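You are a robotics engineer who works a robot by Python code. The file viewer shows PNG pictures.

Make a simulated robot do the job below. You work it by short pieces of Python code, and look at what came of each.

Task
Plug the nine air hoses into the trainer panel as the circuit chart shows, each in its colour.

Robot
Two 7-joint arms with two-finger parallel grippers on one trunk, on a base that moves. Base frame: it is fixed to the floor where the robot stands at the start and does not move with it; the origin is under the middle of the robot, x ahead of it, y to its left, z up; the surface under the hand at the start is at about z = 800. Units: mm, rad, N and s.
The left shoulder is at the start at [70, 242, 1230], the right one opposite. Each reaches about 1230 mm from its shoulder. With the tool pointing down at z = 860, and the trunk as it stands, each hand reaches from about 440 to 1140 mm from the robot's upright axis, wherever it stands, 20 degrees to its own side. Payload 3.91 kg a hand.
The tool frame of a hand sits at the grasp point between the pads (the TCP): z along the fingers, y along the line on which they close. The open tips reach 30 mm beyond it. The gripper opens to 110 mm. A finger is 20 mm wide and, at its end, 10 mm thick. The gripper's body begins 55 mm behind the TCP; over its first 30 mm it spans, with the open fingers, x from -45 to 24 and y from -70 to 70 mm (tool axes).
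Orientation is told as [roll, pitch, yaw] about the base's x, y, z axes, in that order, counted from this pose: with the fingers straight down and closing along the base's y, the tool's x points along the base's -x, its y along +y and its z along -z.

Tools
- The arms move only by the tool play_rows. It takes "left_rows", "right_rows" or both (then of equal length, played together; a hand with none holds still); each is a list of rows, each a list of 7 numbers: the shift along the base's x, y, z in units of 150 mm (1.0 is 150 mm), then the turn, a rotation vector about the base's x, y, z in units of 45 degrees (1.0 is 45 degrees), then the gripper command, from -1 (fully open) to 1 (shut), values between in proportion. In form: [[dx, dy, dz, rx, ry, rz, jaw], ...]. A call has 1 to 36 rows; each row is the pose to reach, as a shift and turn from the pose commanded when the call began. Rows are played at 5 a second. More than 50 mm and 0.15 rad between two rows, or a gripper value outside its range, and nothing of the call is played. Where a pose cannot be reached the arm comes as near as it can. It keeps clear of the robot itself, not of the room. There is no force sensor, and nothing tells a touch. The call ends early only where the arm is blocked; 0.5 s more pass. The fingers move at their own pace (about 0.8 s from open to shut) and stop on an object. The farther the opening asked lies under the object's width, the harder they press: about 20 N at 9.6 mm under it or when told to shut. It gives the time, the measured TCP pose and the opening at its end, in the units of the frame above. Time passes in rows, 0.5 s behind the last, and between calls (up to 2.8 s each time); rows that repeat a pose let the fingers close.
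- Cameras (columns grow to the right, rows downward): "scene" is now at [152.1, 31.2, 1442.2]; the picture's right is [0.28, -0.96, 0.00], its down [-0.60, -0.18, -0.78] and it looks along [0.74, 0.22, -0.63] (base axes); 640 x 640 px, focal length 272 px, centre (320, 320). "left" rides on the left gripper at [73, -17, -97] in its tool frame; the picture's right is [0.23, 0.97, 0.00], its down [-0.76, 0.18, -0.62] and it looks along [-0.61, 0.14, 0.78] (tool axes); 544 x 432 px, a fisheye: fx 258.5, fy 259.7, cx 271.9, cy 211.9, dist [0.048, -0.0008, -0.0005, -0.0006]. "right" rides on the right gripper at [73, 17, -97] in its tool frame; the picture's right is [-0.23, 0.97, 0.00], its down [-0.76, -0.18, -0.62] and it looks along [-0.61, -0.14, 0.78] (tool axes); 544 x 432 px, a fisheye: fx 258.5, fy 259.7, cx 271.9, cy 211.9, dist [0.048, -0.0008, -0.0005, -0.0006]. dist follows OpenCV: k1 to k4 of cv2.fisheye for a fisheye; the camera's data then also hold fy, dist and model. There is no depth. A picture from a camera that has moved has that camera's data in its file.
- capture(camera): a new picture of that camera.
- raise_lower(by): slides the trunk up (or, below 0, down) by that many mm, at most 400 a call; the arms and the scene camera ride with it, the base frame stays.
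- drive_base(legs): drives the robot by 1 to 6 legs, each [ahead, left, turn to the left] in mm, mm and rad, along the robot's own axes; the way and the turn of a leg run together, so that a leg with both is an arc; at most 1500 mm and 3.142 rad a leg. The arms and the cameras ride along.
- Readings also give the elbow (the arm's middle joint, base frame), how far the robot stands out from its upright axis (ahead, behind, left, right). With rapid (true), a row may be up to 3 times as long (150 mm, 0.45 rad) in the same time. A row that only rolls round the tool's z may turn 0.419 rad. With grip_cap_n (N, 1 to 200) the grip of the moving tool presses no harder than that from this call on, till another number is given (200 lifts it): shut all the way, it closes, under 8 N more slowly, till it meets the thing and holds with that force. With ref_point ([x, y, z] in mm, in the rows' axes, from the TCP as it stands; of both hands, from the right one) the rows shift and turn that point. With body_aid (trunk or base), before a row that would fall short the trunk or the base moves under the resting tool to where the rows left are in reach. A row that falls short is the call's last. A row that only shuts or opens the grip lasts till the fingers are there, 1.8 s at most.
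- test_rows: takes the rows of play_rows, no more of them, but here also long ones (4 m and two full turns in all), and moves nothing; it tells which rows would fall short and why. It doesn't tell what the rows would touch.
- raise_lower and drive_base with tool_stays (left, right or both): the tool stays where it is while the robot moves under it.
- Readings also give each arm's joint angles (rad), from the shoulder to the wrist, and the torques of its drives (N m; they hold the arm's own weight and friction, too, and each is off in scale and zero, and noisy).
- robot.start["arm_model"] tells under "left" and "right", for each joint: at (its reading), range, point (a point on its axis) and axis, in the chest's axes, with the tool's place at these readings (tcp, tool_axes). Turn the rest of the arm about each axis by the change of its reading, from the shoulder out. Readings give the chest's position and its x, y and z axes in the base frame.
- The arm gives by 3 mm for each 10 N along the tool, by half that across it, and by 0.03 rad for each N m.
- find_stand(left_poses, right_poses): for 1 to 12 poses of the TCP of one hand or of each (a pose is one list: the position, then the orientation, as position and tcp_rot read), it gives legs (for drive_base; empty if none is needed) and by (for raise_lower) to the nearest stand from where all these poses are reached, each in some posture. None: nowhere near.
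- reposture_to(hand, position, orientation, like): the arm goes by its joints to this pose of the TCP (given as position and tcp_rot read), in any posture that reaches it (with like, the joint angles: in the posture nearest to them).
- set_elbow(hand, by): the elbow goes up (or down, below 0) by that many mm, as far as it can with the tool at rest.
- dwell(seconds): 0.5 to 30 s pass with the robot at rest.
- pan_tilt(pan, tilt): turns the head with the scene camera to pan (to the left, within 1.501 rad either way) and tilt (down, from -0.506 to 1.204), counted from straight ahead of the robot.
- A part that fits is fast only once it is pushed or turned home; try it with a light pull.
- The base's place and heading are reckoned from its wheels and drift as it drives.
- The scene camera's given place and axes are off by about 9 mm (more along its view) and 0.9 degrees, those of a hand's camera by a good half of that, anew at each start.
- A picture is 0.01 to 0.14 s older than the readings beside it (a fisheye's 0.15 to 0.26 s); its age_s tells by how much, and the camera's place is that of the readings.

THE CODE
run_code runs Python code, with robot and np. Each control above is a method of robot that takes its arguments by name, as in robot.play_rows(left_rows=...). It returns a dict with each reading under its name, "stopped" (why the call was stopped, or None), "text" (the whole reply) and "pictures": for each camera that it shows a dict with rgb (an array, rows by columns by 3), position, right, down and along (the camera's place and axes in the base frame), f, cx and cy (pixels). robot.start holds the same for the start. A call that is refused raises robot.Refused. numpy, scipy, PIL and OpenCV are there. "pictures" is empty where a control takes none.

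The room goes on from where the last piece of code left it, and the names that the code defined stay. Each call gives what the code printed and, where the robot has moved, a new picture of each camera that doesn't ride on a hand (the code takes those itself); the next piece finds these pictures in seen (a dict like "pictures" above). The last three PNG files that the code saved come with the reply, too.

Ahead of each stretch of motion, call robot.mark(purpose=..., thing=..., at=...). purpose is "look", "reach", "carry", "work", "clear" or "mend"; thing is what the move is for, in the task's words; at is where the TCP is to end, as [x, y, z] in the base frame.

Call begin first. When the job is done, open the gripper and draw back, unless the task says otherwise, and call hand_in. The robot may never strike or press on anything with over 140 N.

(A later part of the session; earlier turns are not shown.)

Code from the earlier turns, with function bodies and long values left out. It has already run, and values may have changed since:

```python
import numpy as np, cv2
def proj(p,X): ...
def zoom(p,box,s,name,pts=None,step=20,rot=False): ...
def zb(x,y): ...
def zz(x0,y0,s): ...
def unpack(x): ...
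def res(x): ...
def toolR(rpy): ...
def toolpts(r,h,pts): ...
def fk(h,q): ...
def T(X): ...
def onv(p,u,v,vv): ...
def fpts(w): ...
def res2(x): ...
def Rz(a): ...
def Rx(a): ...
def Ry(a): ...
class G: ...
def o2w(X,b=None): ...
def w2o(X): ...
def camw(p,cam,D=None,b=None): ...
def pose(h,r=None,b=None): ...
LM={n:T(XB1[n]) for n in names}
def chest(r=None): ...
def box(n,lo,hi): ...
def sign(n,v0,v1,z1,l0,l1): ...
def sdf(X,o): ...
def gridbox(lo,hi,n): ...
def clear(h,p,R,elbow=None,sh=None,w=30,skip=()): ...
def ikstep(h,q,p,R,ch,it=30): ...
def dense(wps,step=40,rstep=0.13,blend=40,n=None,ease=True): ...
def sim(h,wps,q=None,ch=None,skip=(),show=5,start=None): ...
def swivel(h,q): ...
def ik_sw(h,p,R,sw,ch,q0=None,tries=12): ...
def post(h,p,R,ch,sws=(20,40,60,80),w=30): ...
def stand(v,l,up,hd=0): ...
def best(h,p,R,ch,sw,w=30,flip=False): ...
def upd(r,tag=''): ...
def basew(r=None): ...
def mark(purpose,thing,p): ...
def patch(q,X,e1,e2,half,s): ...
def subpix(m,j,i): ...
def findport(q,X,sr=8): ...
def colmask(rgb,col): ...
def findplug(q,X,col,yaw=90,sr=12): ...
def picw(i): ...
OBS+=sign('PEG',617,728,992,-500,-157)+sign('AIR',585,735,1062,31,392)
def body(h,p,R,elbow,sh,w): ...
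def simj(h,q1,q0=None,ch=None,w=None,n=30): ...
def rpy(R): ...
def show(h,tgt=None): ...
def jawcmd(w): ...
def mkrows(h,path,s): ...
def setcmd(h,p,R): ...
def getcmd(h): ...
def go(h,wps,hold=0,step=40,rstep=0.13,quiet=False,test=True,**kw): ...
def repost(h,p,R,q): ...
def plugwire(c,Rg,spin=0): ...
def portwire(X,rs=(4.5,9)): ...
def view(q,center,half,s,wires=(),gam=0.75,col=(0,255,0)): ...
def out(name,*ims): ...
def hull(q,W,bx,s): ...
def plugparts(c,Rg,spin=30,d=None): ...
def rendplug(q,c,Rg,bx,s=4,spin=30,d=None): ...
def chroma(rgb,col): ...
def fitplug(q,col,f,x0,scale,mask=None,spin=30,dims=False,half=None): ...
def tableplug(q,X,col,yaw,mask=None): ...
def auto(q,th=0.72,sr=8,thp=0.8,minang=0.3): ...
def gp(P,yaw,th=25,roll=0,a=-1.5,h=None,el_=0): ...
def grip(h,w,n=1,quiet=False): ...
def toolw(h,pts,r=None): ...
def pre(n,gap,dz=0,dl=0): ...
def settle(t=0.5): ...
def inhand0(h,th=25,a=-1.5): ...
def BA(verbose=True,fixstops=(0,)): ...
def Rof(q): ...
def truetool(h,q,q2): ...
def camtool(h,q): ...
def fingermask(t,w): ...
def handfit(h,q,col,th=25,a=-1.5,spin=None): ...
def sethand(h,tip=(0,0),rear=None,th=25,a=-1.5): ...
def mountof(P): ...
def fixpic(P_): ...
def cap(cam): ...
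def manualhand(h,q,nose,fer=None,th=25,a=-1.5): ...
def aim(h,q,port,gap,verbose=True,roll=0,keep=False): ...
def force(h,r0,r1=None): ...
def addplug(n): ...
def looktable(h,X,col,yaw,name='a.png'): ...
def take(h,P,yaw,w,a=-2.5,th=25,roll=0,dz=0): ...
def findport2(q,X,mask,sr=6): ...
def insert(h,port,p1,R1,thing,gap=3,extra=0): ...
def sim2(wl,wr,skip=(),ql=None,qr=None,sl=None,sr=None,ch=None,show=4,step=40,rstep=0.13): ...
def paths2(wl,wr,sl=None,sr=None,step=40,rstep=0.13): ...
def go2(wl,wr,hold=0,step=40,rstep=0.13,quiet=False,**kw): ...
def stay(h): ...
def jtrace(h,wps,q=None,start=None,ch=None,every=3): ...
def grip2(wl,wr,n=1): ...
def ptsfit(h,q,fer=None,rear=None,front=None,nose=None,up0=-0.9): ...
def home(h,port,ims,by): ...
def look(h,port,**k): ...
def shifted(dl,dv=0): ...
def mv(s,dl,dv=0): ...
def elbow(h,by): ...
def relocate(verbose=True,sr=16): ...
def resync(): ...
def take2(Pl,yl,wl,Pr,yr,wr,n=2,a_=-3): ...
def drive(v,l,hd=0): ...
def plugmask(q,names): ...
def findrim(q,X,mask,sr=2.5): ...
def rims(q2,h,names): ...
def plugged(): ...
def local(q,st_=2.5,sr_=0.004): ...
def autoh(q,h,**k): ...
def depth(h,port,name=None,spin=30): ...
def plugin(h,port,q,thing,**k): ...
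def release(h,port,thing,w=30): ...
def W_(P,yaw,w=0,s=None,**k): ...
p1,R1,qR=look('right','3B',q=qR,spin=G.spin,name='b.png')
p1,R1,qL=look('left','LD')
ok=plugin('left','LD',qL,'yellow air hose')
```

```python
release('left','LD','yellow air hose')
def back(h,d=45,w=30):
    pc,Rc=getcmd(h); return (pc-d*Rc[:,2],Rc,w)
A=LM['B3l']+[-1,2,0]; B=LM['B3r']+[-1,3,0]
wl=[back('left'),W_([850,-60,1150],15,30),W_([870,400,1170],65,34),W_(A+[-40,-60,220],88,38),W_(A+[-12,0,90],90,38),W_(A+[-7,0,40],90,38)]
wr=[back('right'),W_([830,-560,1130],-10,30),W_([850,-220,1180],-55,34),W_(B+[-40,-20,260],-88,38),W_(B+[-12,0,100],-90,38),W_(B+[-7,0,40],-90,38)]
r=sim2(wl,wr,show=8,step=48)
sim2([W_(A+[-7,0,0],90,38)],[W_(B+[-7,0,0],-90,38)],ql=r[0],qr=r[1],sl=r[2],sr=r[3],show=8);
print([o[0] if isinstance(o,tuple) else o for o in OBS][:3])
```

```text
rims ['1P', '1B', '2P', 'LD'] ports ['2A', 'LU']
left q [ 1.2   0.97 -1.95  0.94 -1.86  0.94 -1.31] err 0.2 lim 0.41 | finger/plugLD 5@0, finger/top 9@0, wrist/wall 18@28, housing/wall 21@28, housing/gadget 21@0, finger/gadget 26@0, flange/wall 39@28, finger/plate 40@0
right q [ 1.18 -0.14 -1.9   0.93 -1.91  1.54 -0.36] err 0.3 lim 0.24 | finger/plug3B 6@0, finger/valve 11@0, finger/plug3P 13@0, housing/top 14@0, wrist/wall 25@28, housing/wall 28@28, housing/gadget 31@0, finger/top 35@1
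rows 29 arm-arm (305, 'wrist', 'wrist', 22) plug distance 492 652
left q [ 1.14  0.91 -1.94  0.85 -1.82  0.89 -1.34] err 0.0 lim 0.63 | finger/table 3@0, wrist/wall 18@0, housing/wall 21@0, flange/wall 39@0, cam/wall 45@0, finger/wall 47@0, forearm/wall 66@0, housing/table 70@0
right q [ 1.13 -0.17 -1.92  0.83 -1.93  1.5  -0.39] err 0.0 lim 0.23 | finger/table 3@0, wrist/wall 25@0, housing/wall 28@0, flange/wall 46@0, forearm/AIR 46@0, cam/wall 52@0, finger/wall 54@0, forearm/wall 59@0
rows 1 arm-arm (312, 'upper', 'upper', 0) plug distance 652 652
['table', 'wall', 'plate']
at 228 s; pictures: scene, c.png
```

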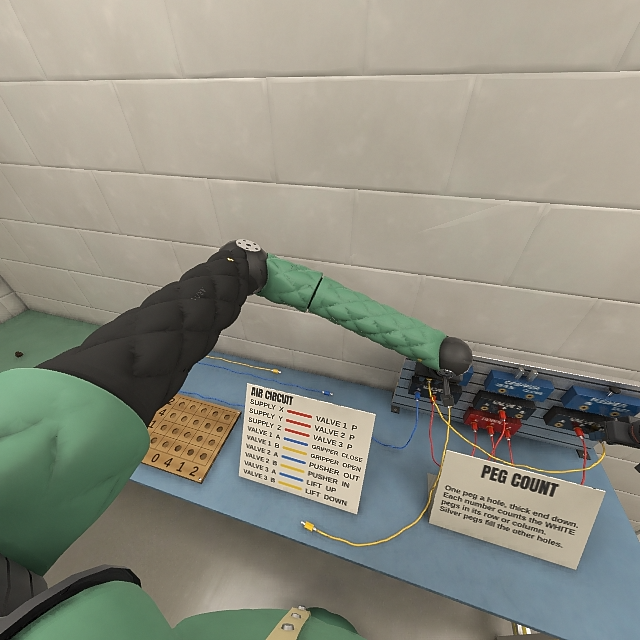

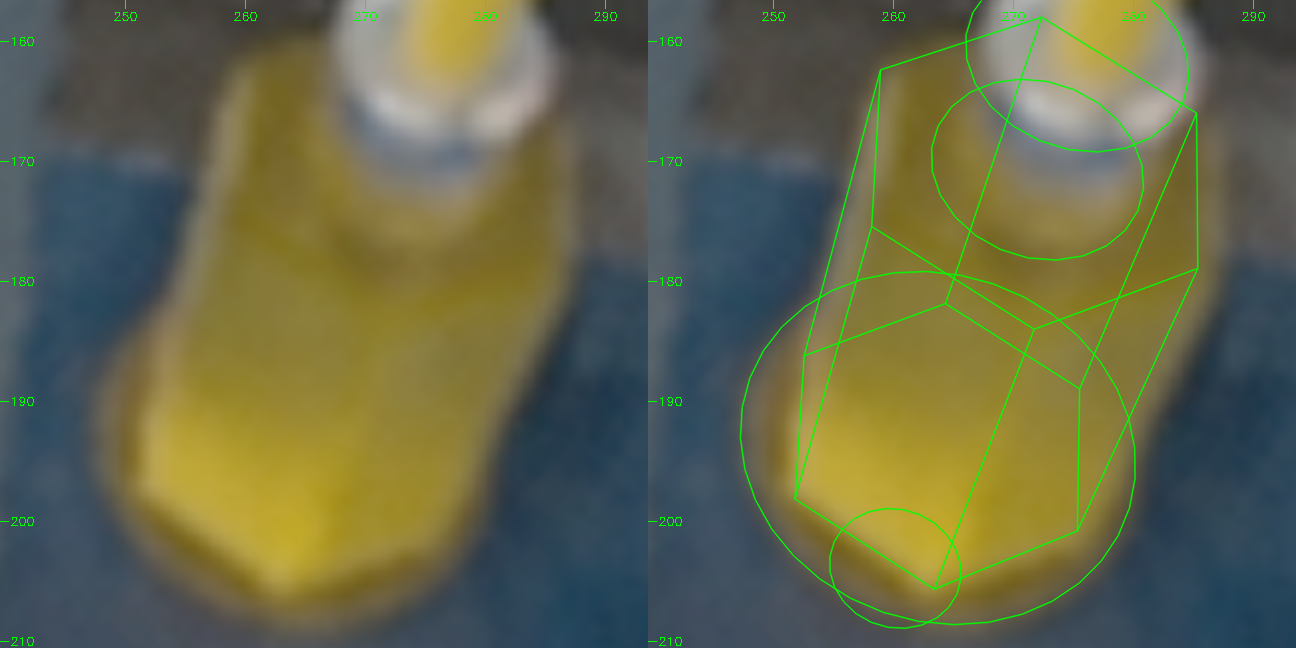

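```python
mark('clear','yellow air hose',wl[1][0])
go2(wl[:2],wr[:2],step=48,quiet=True)
mark('reach','blue air hose',gp(A,90)[0])
go2(wl[2:],wr[2:],step=48,hold=2); resync()
Pl,yl=looktable('left',A,'B',90,'a.png'); Pr,yr=looktable('right',B,'B',-90,'b.png')
sim2([stay('left')],[stay('right')],show=6);
```

```text
left t=236.0 p=[940.5 853.5 872.9] w=37.0 q=[ 1.24  1.01 -1.95  1.03 -1.91  0.97 -1.26] sw=30 elbow=[ 529.  729. 1357.] trunk=1475.6 err=[ 1.9 -0.9 -0.1] [-0.31  0.05 -0.32]
right t=236.0 p=[933.4 226.4 873.6] w=37.0 q=[ 1.21 -0.1  -1.92  1.01 -1.89  1.53 -0.32] sw=6 elbow=[ 731. -104. 1275.] trunk=1475.6 err=[0.9 0.4 0.5] [-0.15 -0.1   0.19]
plug [945.2 867.7 807. ] yaw 88.9 cost 0.66 moved [-0.4 -1.  -0.1]
plug [940.1 210.3 807. ] yaw -90.4 cost 0.61 moved [ 0.7 -1.5 -0.1]
left q [ 1.22  0.99 -1.95  1.   -1.89  0.96 -1.27] err 0.2 lim 0.62 | wrist/wall 18@0, housing/wall 21@0, flange/wall 39@0, finger/table 43@0, cam/wall 45@0, finger/wall 47@0
right q [ 1.2  -0.11 -1.92  0.98 -1.89  1.53 -0.34] err 0.2 lim 0.29 | wrist/wall 25@0, housing/wall 28@0, finger/table 43@0, flange/wall 46@0, cam/wall 52@0, finger/wall 54@0
rows 1 arm-arm (318, 'upper', 'upper', 0) plug distance 652 652
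at 236 s; pictures: scene, a.png, b.png
```

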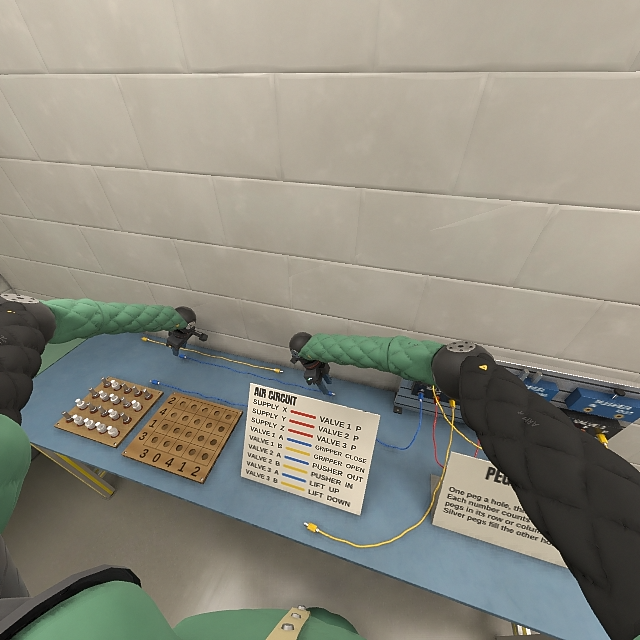

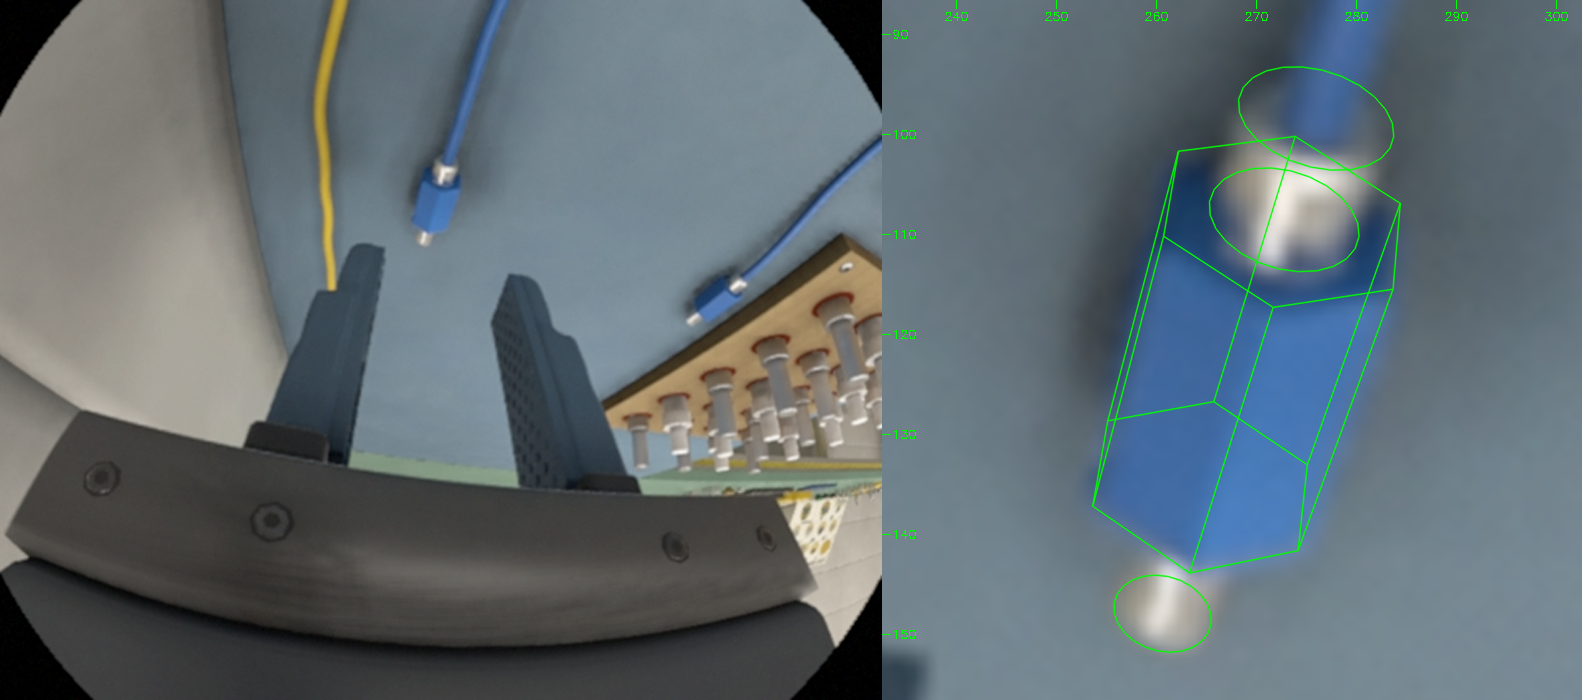

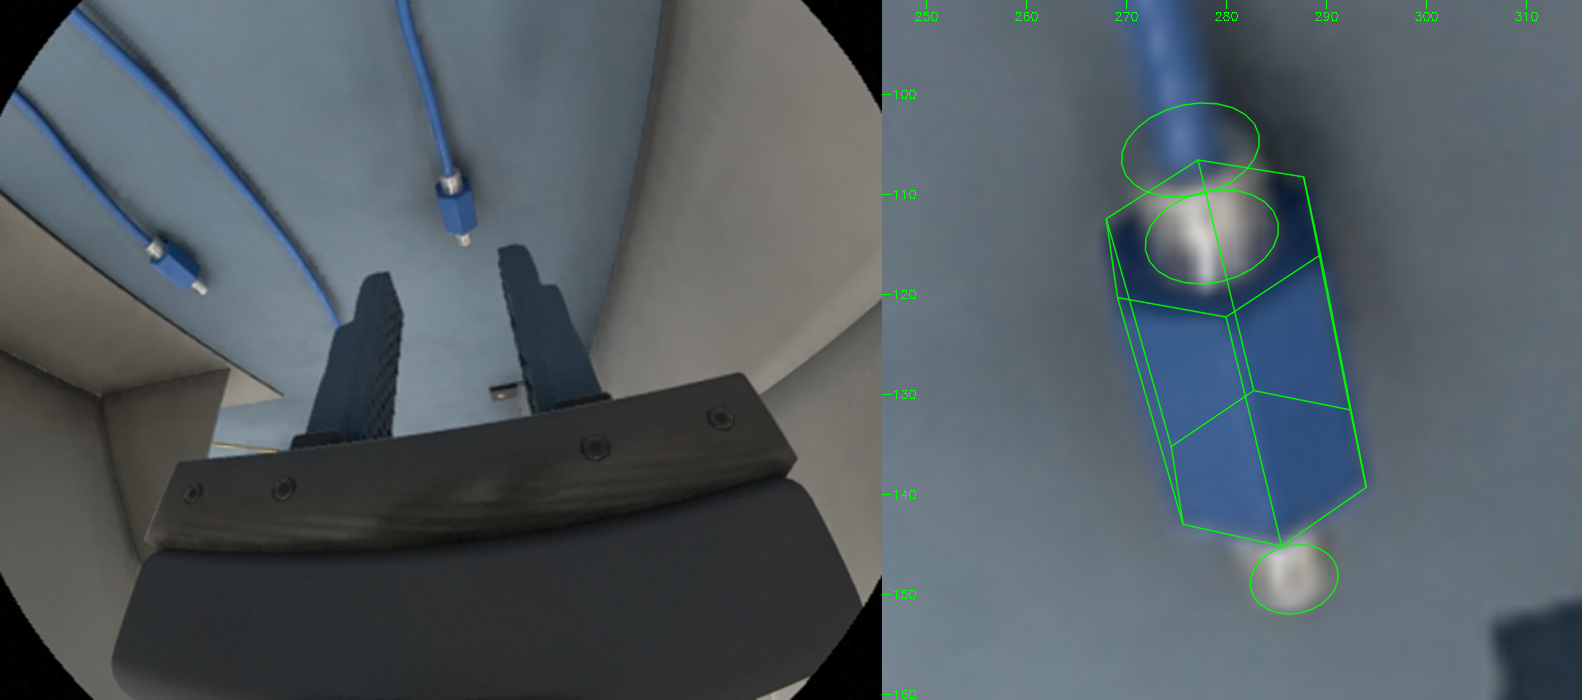

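```python
Pl2=Pl+[-5,0,0]; Pr2=Pr+[-3,0,0]
r=sim2([W_(Pl2,yl,38,a=-3)],[W_(Pr2,yr,38,a=-3)],show=10)
wl=[W_(Pl2+[-15,-15,100],88),W_([890,770,1060],80),W_([870,600,1160],65),W_([855,150,1170],40)]
wr=[W_(Pr2+[-15,10,100],-88),W_([890,190,1080],-82),W_([865,60,1180],-65),W_([850,-290,1170],-40)]
wl2=[W_(pre('LU',45,80,10),10),W_(pre('LU',30,20),0),W_(pre('LU',24),0),W_(pre('LU',11,0,1),0,s=.5)]
wr2=[W_(pre('3A',40,150,0),-10),W_(pre('3A',32,45),0),W_(pre('3A',24),0),W_(pre('3A',11,0,1),0,s=.5)]
r=sim2(wl+wl2,wr+wr2,ql=r[0],qr=r[1],sl=r[2],sr=r[3],show=9)
```

```text
left q [ 1.16  0.93 -1.94  0.91 -1.87  0.91 -1.3 ] err 0.0 lim 0.62 | finger/table 2@1, wrist/wall 18@0, housing/wall 20@1, flange/wall 39@1, finger/wall 46@1, cam/wall 46@0, forearm/wall 66@1, housing/table 70@1, cam/table 77@1, flange/table 101@1
right q [ 1.15 -0.15 -1.94  0.86 -1.9   1.48 -0.38] err 0.0 lim 0.25 | finger/table 2@1, wrist/wall 19@1, housing/wall 22@1, flange/wall 40@1, cam/wall 46@1, finger/wall 49@1, forearm/AIR 53@1, forearm/wall 54@1, housing/table 70@1, cam/table 77@1
rows 2 arm-arm (314, 'upper', 'upper', 1) plug distance 650 651
left q [ 1.45  0.07 -1.89  1.63 -2.17  1.3  -1.4 ] err 0.3 lim 0.39 | finger/table 16@0, wrist/wall 21@0, housing/wall 22@0, finger/top 25@36, housing/gadget 33@36, flange/wall 41@0, finger/plugLD 43@36, finger/gadget 46@36, cam/wall 49@0
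right q [ 1.51  1.23 -2.17  1.77 -2.18  0.61 -2.22] err 0.2 lim 0.26 | finger/table 16@0, wrist/wall 22@0, finger/plug3P 23@35, housing/wall 25@0, finger/valve 27@36, cam/PEG 29@35, housing/top 31@36, flange/wall 43@0, cam/wall 49@0
rows 37 arm-arm (171, 'wrist', 'wrist', 30) plug distance 325 647
at 236 s; pictures: none, as the robot has not moved
```

```python
take2(Pl2,yl,38,Pr2,yr,38); G.still.discard('B3l'); G.still.discard('B3r')
wl=[W_(Pl2+[-15,-15,100],88),W_([890,770,1060],80),W_([870,620,1180],65),W_([855,200,1190],45),W_([855,20,1180],35),W_(pre('LU',40,100,20),20)]
wr=[W_(Pr2+[-15,10,100],-88),W_([890,190,1080],-82),W_([865,60,1190],-65),W_([850,-350,1190],-45),W_([850,-505,1170],-30),W_(pre('3A',35,130,-10),-15)]
wl2=[W_(pre('LU',28,20),0),W_(pre('LU',24),0),W_(pre('LU',11,0,1),0,s=.5)]
wr2=[W_(pre('3A',28,45),0),W_(pre('3A',22),0),W_(pre('3A',11,0,1),0,s=.5)]
r=sim2(wl,wr,show=9,step=45); r=sim2(wl2,wr2,ql=r[0],qr=r[1],sl=r[2],sr=r[3],show=6)
```

```text
left t=237.0 p=[939.9 852.4 832. ] w=37.0 q=[ 1.17  0.95 -1.94  0.95 -1.89  0.92 -1.28] sw=32 elbow=[ 542.  712. 1331.] trunk=1475.6 err=[-0.1  0.5 -0.9] [-0.36  0.16  0.36]
right t=237.0 p=[937.8 224.8 832.5] w=37.0 q=[ 1.16 -0.14 -1.94  0.9  -1.91  1.49 -0.36] sw=6 elbow=[ 716.  -87. 1251.] trunk=1475.6 err=[ 0.6 -1.1 -0.4] [-0.27  0.   -0.01]
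widths 14.8 14.5
left q [ 1.53  0.07 -1.8   1.72 -2.04  1.56 -1.08] err 0.2 lim 0.35 | finger/table 17@0, wrist/wall 21@0, housing/wall 22@0, flange/wall 41@0, cam/wall 49@0, finger/gadget 53@28, finger/wall 60@0, forearm/wall 69@0, finger/top 73@29
right q [ 1.65  1.38 -2.07  1.96 -2.15  0.92 -2.05] err 0.1 lim 0.26 | finger/table 17@0, wrist/wall 22@0, housing/wall 25@0, flange/wall 43@0, finger/top 46@29, cam/wall 49@0, forearm/wall 56@0, finger/gadget 58@29, finger/wall 62@0
rows 30 arm-arm (171, 'wrist', 'wrist', 29) plug distance 352 647
left q [ 1.46  0.06 -1.9   1.63 -2.17  1.29 -1.39] err 0.2 lim 0.46 | finger/top 25@5, housing/gadget 33@5, finger/plugLD 43@5, finger/gadget 46@5, finger/valve 54@5, housing/top 55@5
right q [ 1.49  1.24 -2.15  1.77 -2.18  0.61 -2.22] err 0.1 lim 0.41 | finger/plug3P 23@4, finger/valve 27@5, cam/PEG 30@4, housing/top 31@5, finger/top 45@1, housing/gadget 53@5
rows 6 arm-arm (175, 'wrist', 'wrist', 0) plug distance 327 348
at 238 s; pictures: scene
```

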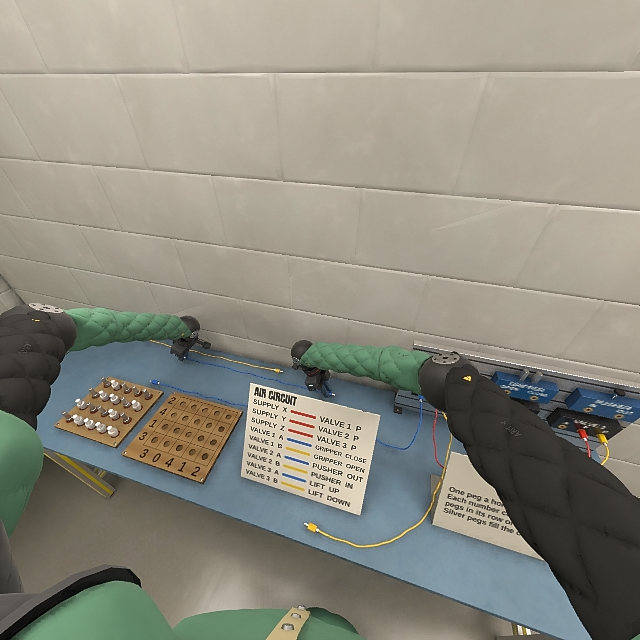

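```python
mark('carry','blue air hose',wr2[-1][0])
go2(wl,wr,step=45)
s=cap('scene'); ql=cap('left'); qr=cap('right')
zoom(s,(330,270,640,560),4,'a.png'); out('b.png',ql['rgb'],qr['rgb'])
```

```text
left t=245.2 p=[ 846.9 -163.6 1162.1] w=14.8 q=[ 1.54  0.09 -1.8   1.76 -2.04  1.55 -1.06] sw=8 elbow=[ 778.  302. 1457.] trunk=1477.9 err=[-1.2  0.2 -1.2] [0.22 0.16 0.04]
right t=245.2 p=[ 851.4 -502.3 1098.1] w=14.5 q=[ 1.61  1.38 -2.02  1.99 -2.17  0.96 -2.03] sw=14 elbow=[ 370. -717. 1469.] trunk=1477.9 err=[ 0.3 -0.1 -0.3] [-0.02  0.14 -0.17]
at 245 s; pictures: scene, a.png, b.png
```

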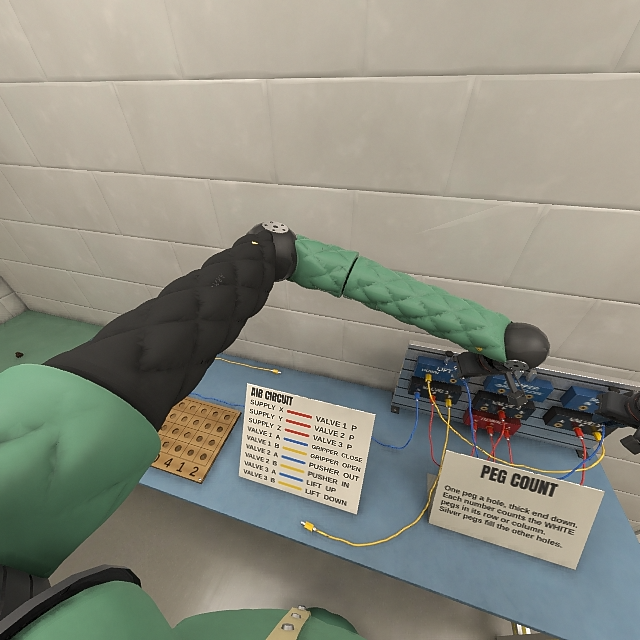

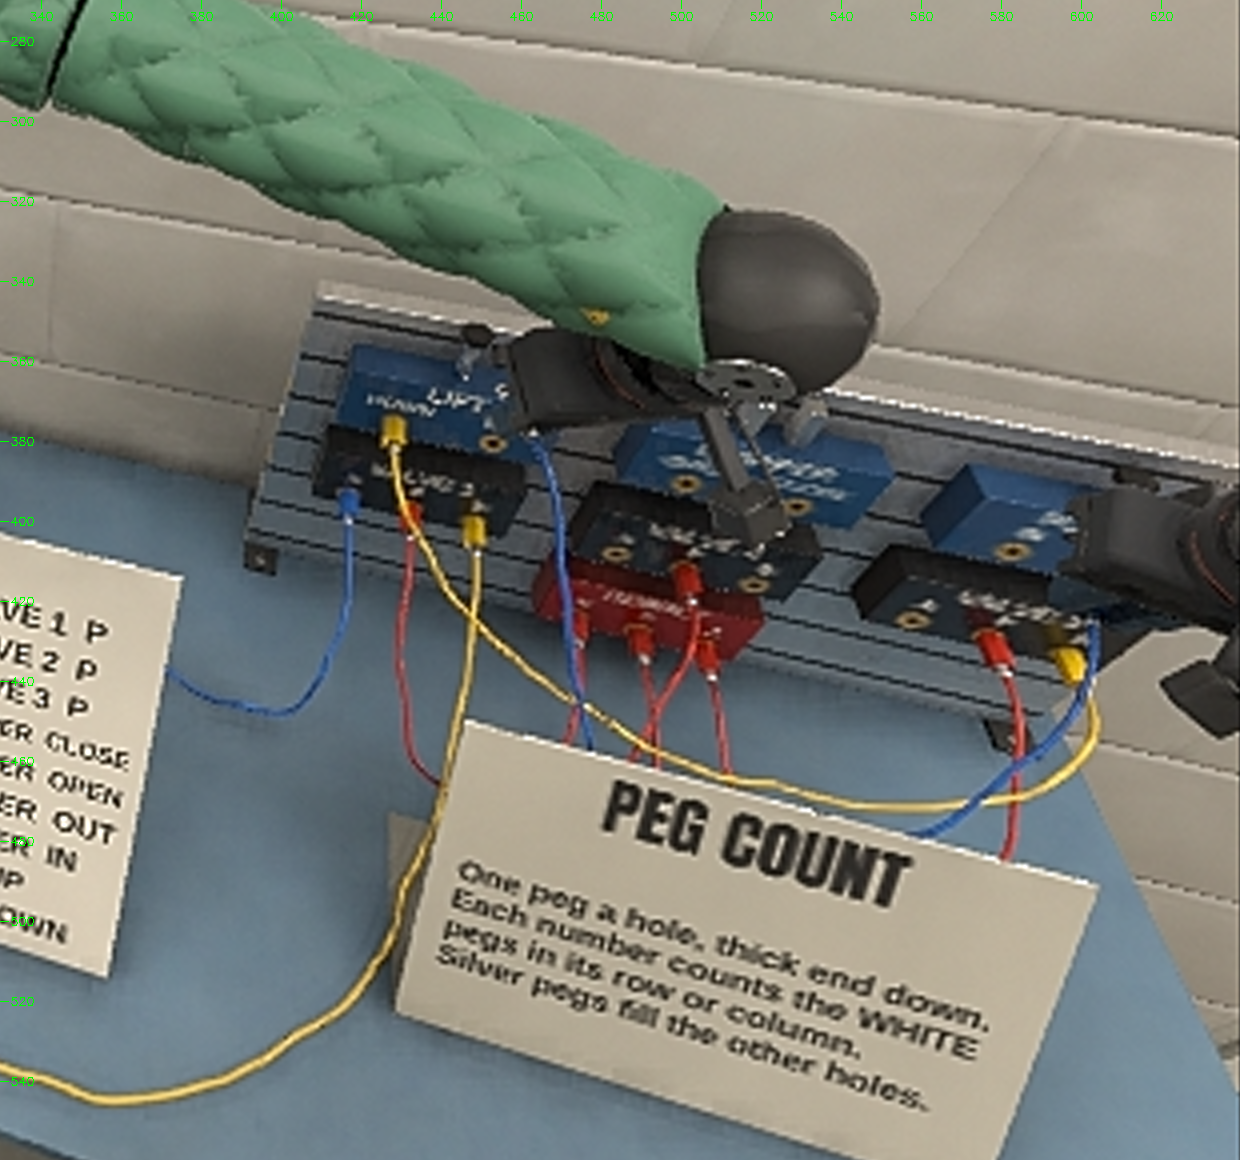

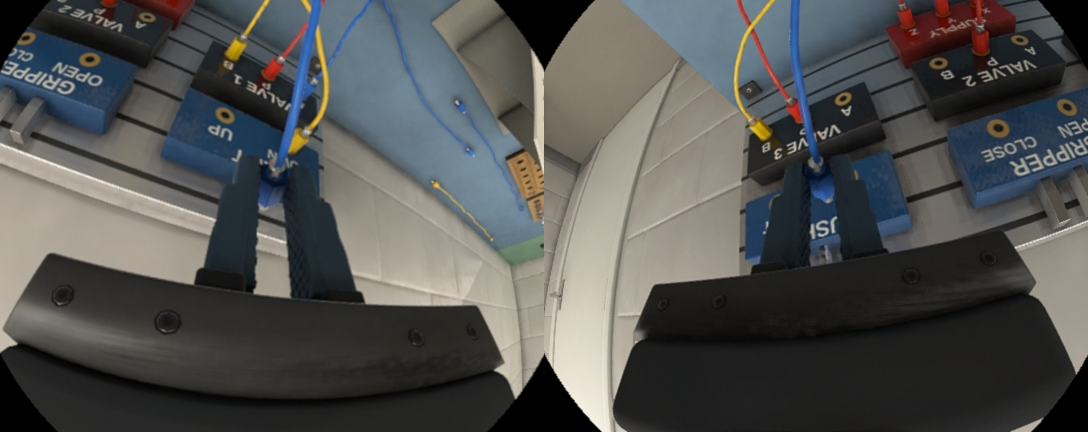

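```python
go2(wl2,wr2,hold=3); resync()
sethand('left',(0.2,-0.6),a=-3.); sethand('right',(-0.4,-0.6),a=-3)
p1,R1,qR=look('right','3A'); p1,R1,qL=look('left','LU',name='b.png')
```

```text
left t=248.0 p=[ 875.7 -176.3 1064.1] w=14.8 q=[ 1.48  0.08 -1.9   1.67 -2.17  1.3  -1.38] sw=10 elbow=[ 774.  299. 1408.] trunk=1472.3 err=[-0.5  1.6  0.8] [0.21 0.19 0.2 ]
right t=248.0 p=[ 874.7 -493.8  966.8] w=14.5 q=[ 1.49  1.25 -2.13  1.81 -2.21  0.65 -2.2 ] sw=24 elbow=[ 435. -697. 1440.] trunk=1472.3 err=[ 0.   1.1 -1.6] [ 0.21  0.02 -0.26]
right 115 2A:0.98/1.0[0.6 0.4] 2B:0.98/1.0[1.2 0.5] 3A:0.99/0.4[1.8 0.6]
8 ports rms 0.06; seen-cmd [-1.  -0.6 -1.4] [ 0.3  0.1 -0.3]; tip-port [-10.5  -0.1  -2. ]; axis deg [-0.3 -0.1]
left 116 2A:0.98/1.0[2.8 1.6] 2B:0.97/1.0[3.9 1.9] GO:0.99/1.0[3.  0.8]
8 ports rms 0.10; seen-cmd [-1.6 -0.8  1.4] [0.3 0.3 0.1]; tip-port [-11.2   0.7   0.6]; axis deg [ 0.1 -0.3]
at 248 s; pictures: scene, a.png, b.png
```

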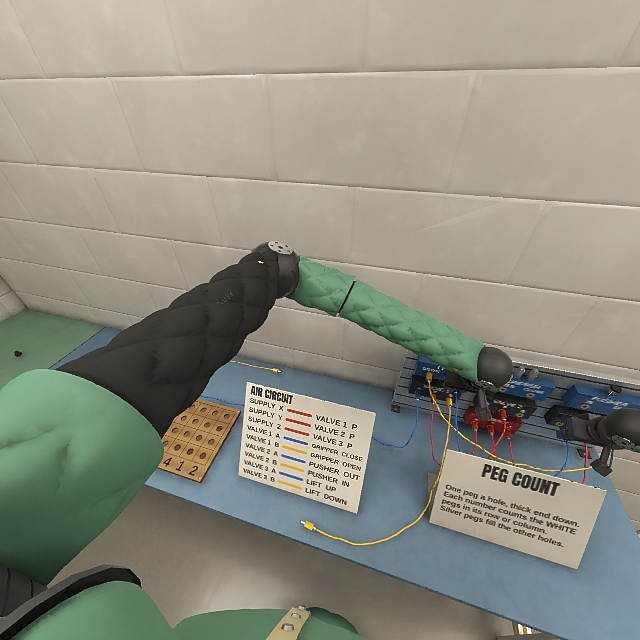

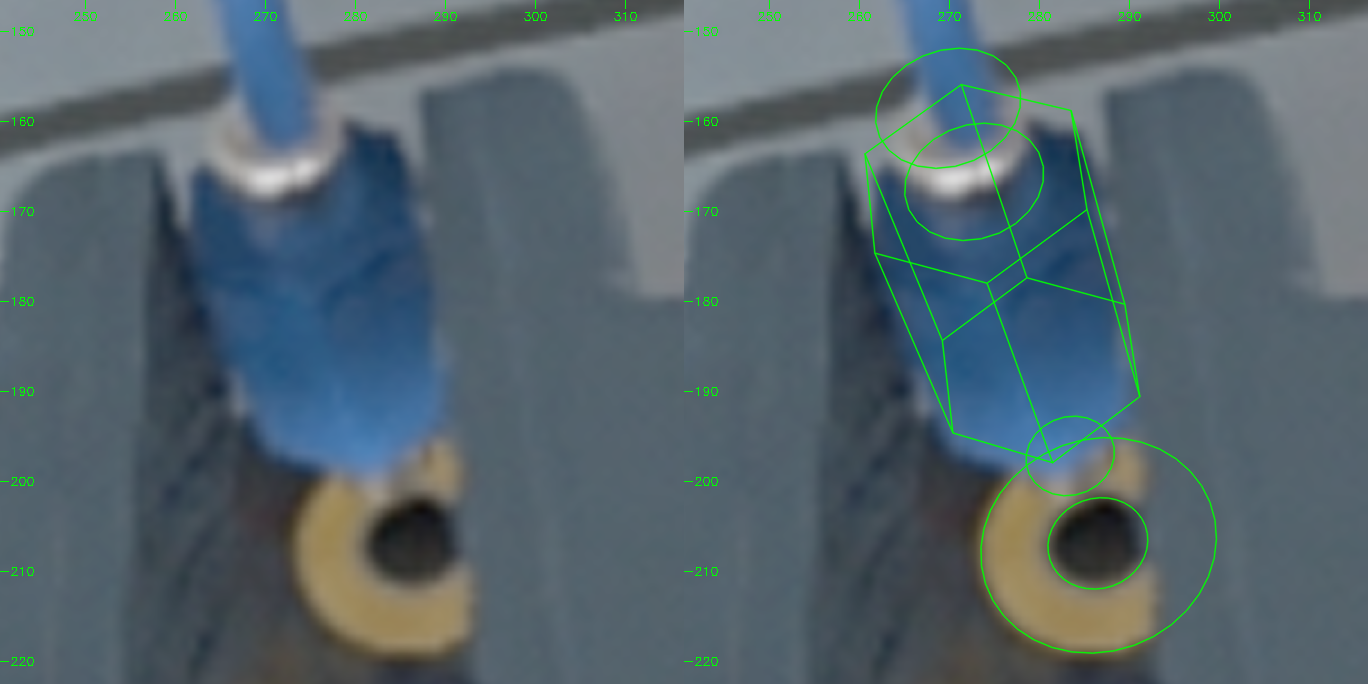

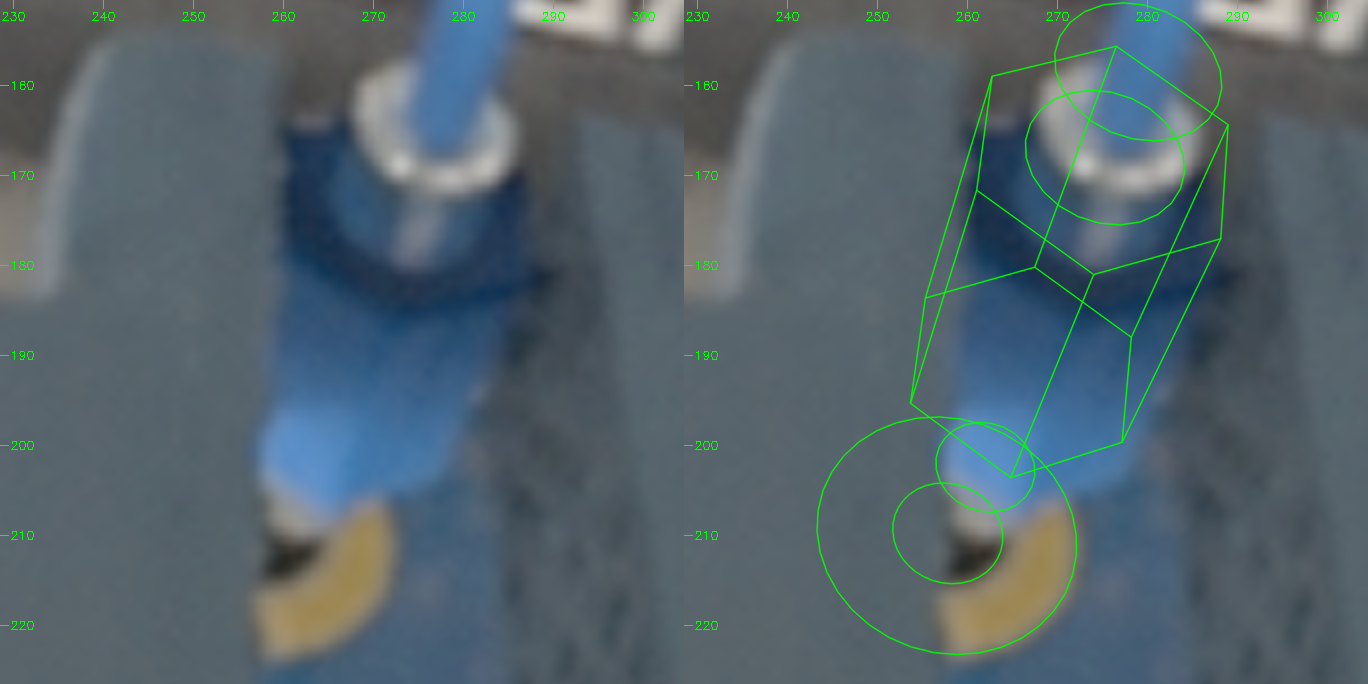

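```python
qa=picw(105); qb=qL
out('a.png',view(qa,(272,185),34,11,gam=0.65),view(qb,(272,185),34,11,gam=0.65))
ptsfit('left',qL,(276.0,172.3),(273.4,185.9),(265,208.3),(262.5,210.6))
t=camtool('left',qL); c0,Rp=inhand0('left',25,0)
for f,u in[(1.6,-0.5),(8,-0.5),(6,0.5),(4,1.5),(2,2.6)]:
    c=c0+Rp@[f,0.3,u]; F=lambda x:np.round(proj(t,c+Rp@np.array(x,float)),1)
    print(f,u,'fer c',F([-18.5,0,0]),'w',np.round(np.linalg.norm(F([-18.5,4.3,0])-F([-18.5,-4.3,0])),1),'rear',F([-11.9,0,7.5]),F([-11.9,6.5,3.75]),F([-11.9,-6.5,3.75]),'front',F([11.2,0,7.5]),F([11.2,-6.5,3.75]),'nose',F([24,0,3.2]))
```

```text
fwd,side,up,yaw,pitch,spin [ 6.4  0.3  0.2  0.8 -0.4 -4.1] cost 4.4
1.6 -0.5 fer c [279.8 157. ] w 19.1 rear [275.2 178.8] [289.5 174.8] [262.  169.3] front [265.5 202.5] [254.2 194.2] nose [262.  206.3]
8 -0.5 fer c [276.6 165.3] w 18.3 rear [272.2 186.1] [286.  182.1] [259.6 177. ] front [263.3 207.9] [252.5 199.9] nose [260.1 211.1]
6 0.5 fer c [277.4 164.5] w 18.7 rear [272.9 185.7] [286.9 181.7] [260.1 176.4] front [263.8 207.9] [252.8 199.7] nose [260.5 211.1]
4 1.5 fer c [278.3 163.7] w 19.0 rear [273.7 185.3] [287.9 181.2] [260.6 175.8] front [264.3 207.9] [253.1 199.6] nose [260.9 211.1]
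2 2.6 fer c [279.1 163. ] w 19.4 rear [274.5 185. ] [288.9 180.8] [261.1 175.4] front [264.8 208. ] [253.4 199.6] nose [261.3 211.3]
at 248 s; pictures: a.png
```

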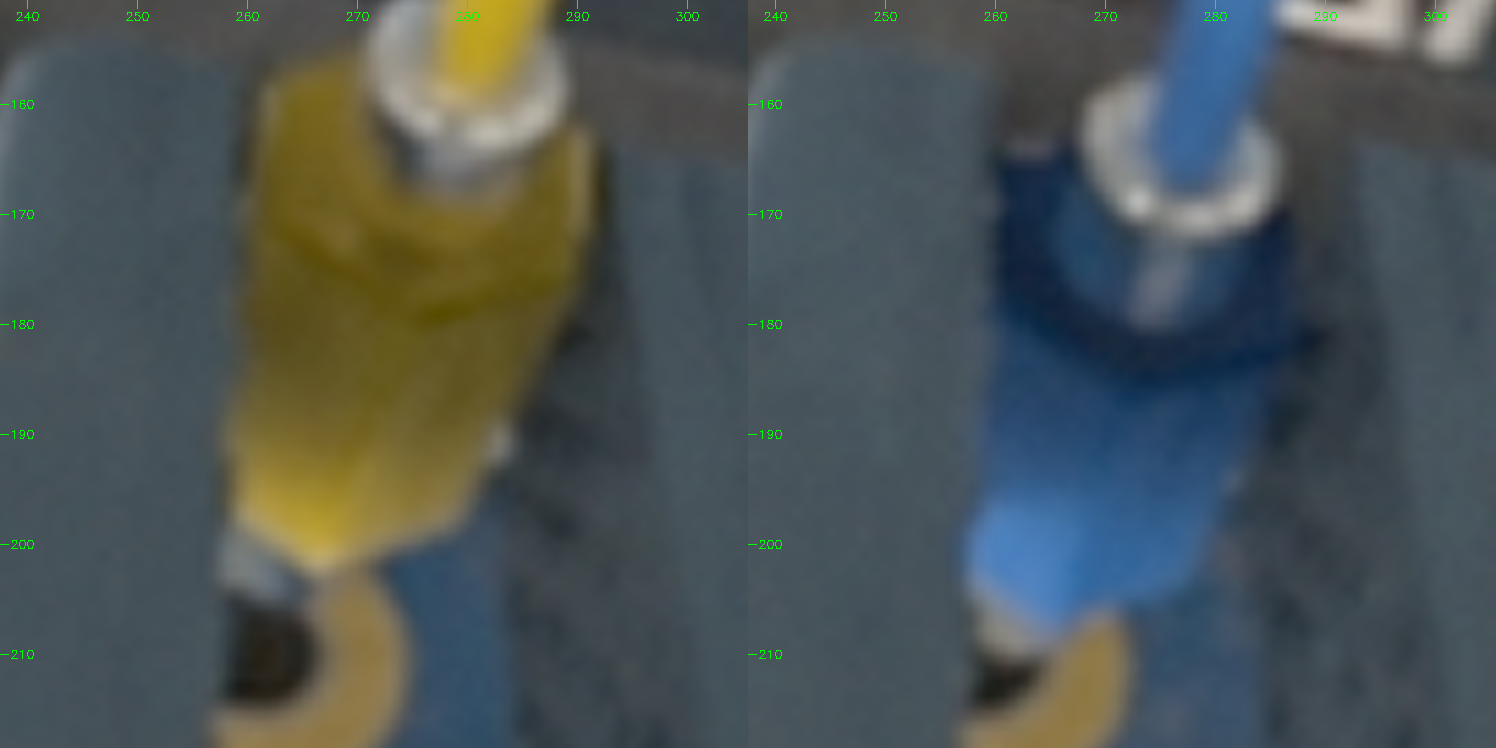

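```python
ptsfit('right',qR,(271.3,167.8),(274.6,179.8),(281,200.3),(283,202.8))
ok=plugin('right','3A',qR,'blue air hose'); print(ok)
```

```text
fwd,side,up,yaw,pitch,spin [ 4.7 -0.5 -0.2 -0.6 -0.2  1.7] cost 2.3
right 115 2A:0.98/1.0[0.6 0.4] 2B:0.98/1.0[1.2 0.5] 3A:0.99/0.4[1.8 0.6]
8 ports rms 0.06; seen-cmd [-1.  -0.6 -1.4] [ 0.3  0.1 -0.3]; tip-port [-8.8 -0.5 -1.8]; axis deg [-0.9 -0.3]
right 117 2A:0.98/1.0[0.6 1.5] 2B:0.98/1.0[1.3 1.6]
7 ports rms 0.04; seen-cmd [-0.4 -1.  -0.5] [ 0.2  0.3 -0.4]; tip-port [-2.6 -0.5  0.7]; axis deg [-0.4 -0.2]
7 ports rms 0.10; seen-cmd [-3.9 -1.4 -0.6] [ 0.2  0.4 -0.2]; tip-port [ 5.6 -0.2 -0.2]; axis deg [-0.1 -0.3]
  force [ 3.4 -0.4  0.8]
9 ports rms 0.09; seen-cmd [-7.1 -1.2 -0.7] [-0.1  0.6 -0.2]; tip-port [13.7 -0.2 -0.4]; axis deg [-0.2 -0.5]
  force [15.8  1.6  0.5]
9 ports rms 0.09; seen-cmd [ 1.3 -1.1 -1.1] [-0.1 -0.1 -0.3]; tip-port [13.7 -0.2 -0.3]; axis deg [-0.3  0.2]
  pull [-4.6  1.1  1. ] moved -0.01 w 14.5
True
at 254 s; pictures: scene, b.png, a.png
```

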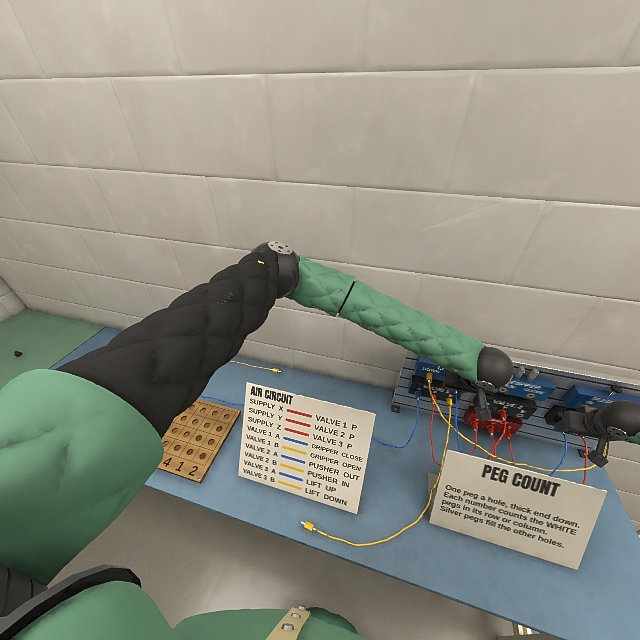

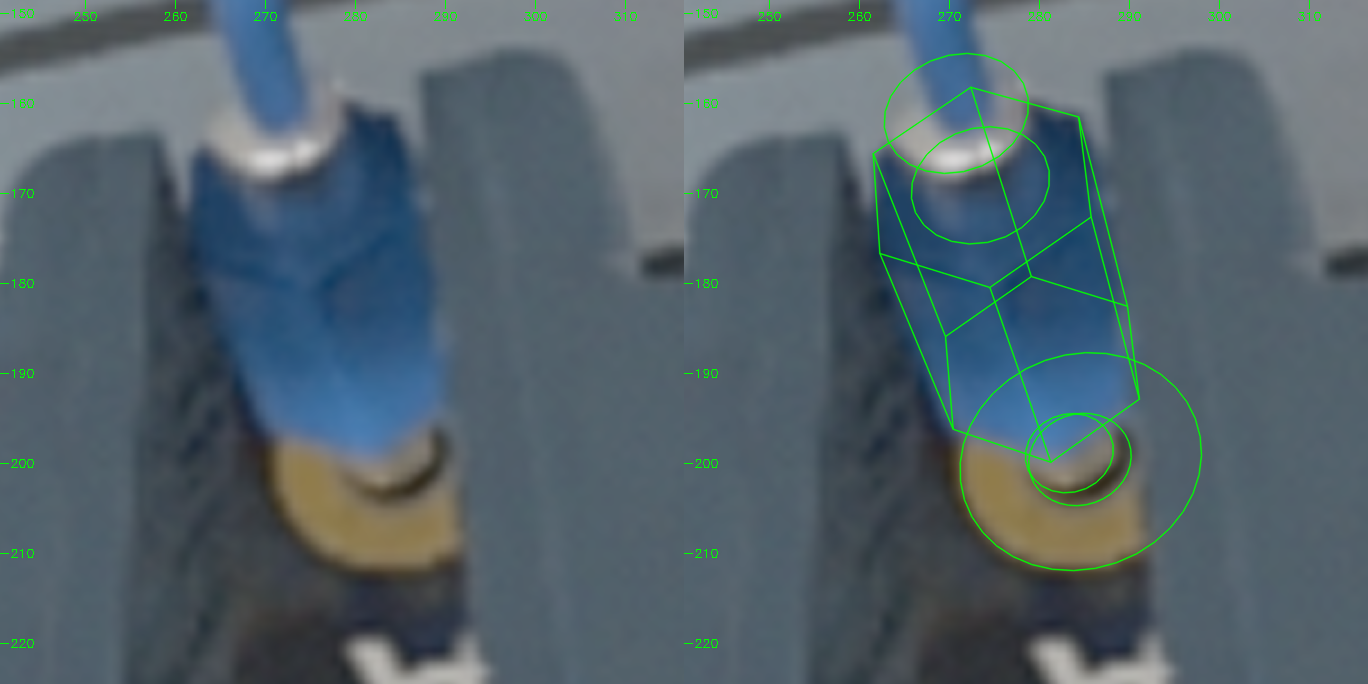

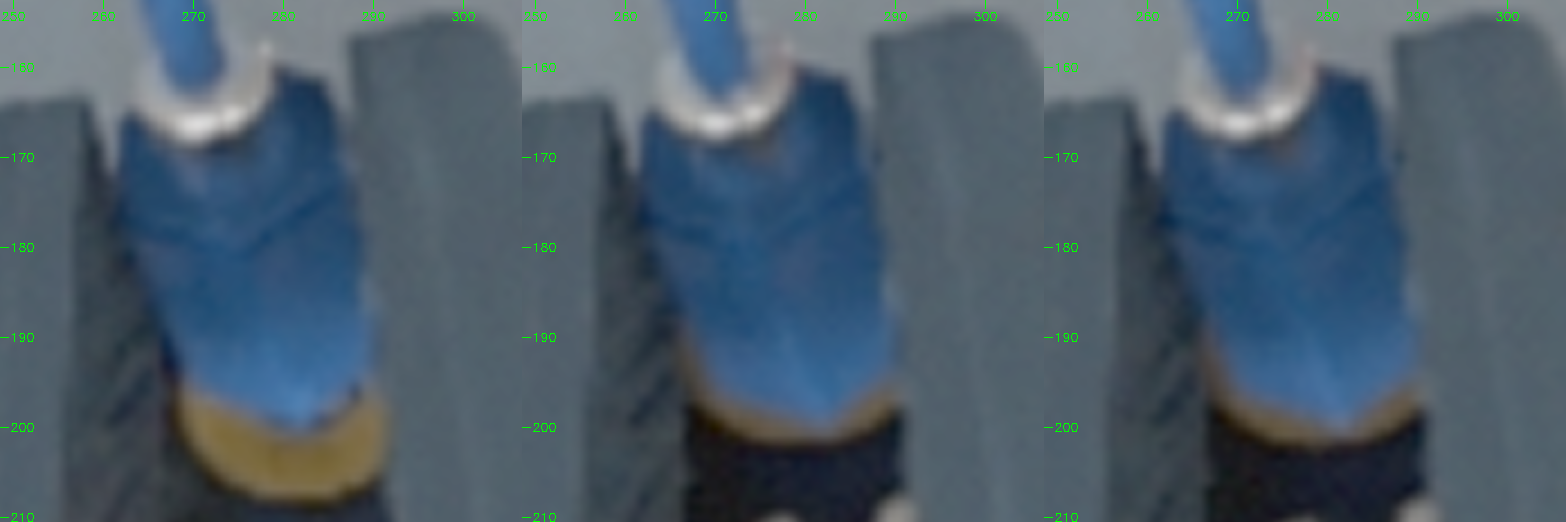

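```python
release('right','3A','blue air hose')
qL=cap('left')
ptsfit('left',qL,(276.0,172.3),(273.2,185.9),(264.7,208.3),(262.3,210.6))
ok=plugin('left','LU',qL,'blue air hose'); print(ok)
```

```text
rims ['Z', 'X', 'Y', '2P', '3B', '3A'] ports ['2A', '2B']
fwd,side,up,yaw,pitch,spin [ 6.5  0.3  0.2  0.7 -0.4 -3.4] cost 4.2
left 122 2A:0.99/1.0[2.7 1.8] 2B:0.97/1.0[4.1 2.1] GO:0.99/1.0[2.9 0.7]
10 ports rms 0.10; seen-cmd [-2.  -0.9  1.3] [0.3 0.3 0.1]; tip-port [-8.2  0.9  1.1]; axis deg [ 0.8 -0.7]
left 123 2A:0.98/1.0[2.8 2.4] 2B:0.97/1.0[4.  2.7] GO:0.99/1.0[2.9 1.4]
8 ports rms 0.11; seen-cmd [-0.9 -1.1  1. ] [0.3 0.4 0. ]; tip-port [-2.  -0.3 -0.3]; axis deg [-0.3 -0.1]
8 ports rms 0.11; seen-cmd [-3.4 -1.2  1.6] [0.3 0.5 0.1]; tip-port [ 6.5 -0.   0.5]; axis deg [-0.3 -0.2]
  force [ 6.1 -1.3 -1. ]
7 ports rms 0.11; seen-cmd [-7.3 -0.7  1.5] [0.1 0.8 0.1]; tip-port [13.9  0.3  0.1]; axis deg [-0.3 -0.5]
  force [20.1 -4.   0.1]
6 ports rms 0.11; seen-cmd [ 0.6 -0.5  0.7] [-0.1 -0.3 -0. ]; tip-port [13.8  0.4  0.2]; axis deg [-0.4  0.6]
  pull [-5.1  2.3 -3.8] moved -0.09 w 14.8
True
at 260 s; pictures: scene, c.png, b.png, a.png
```

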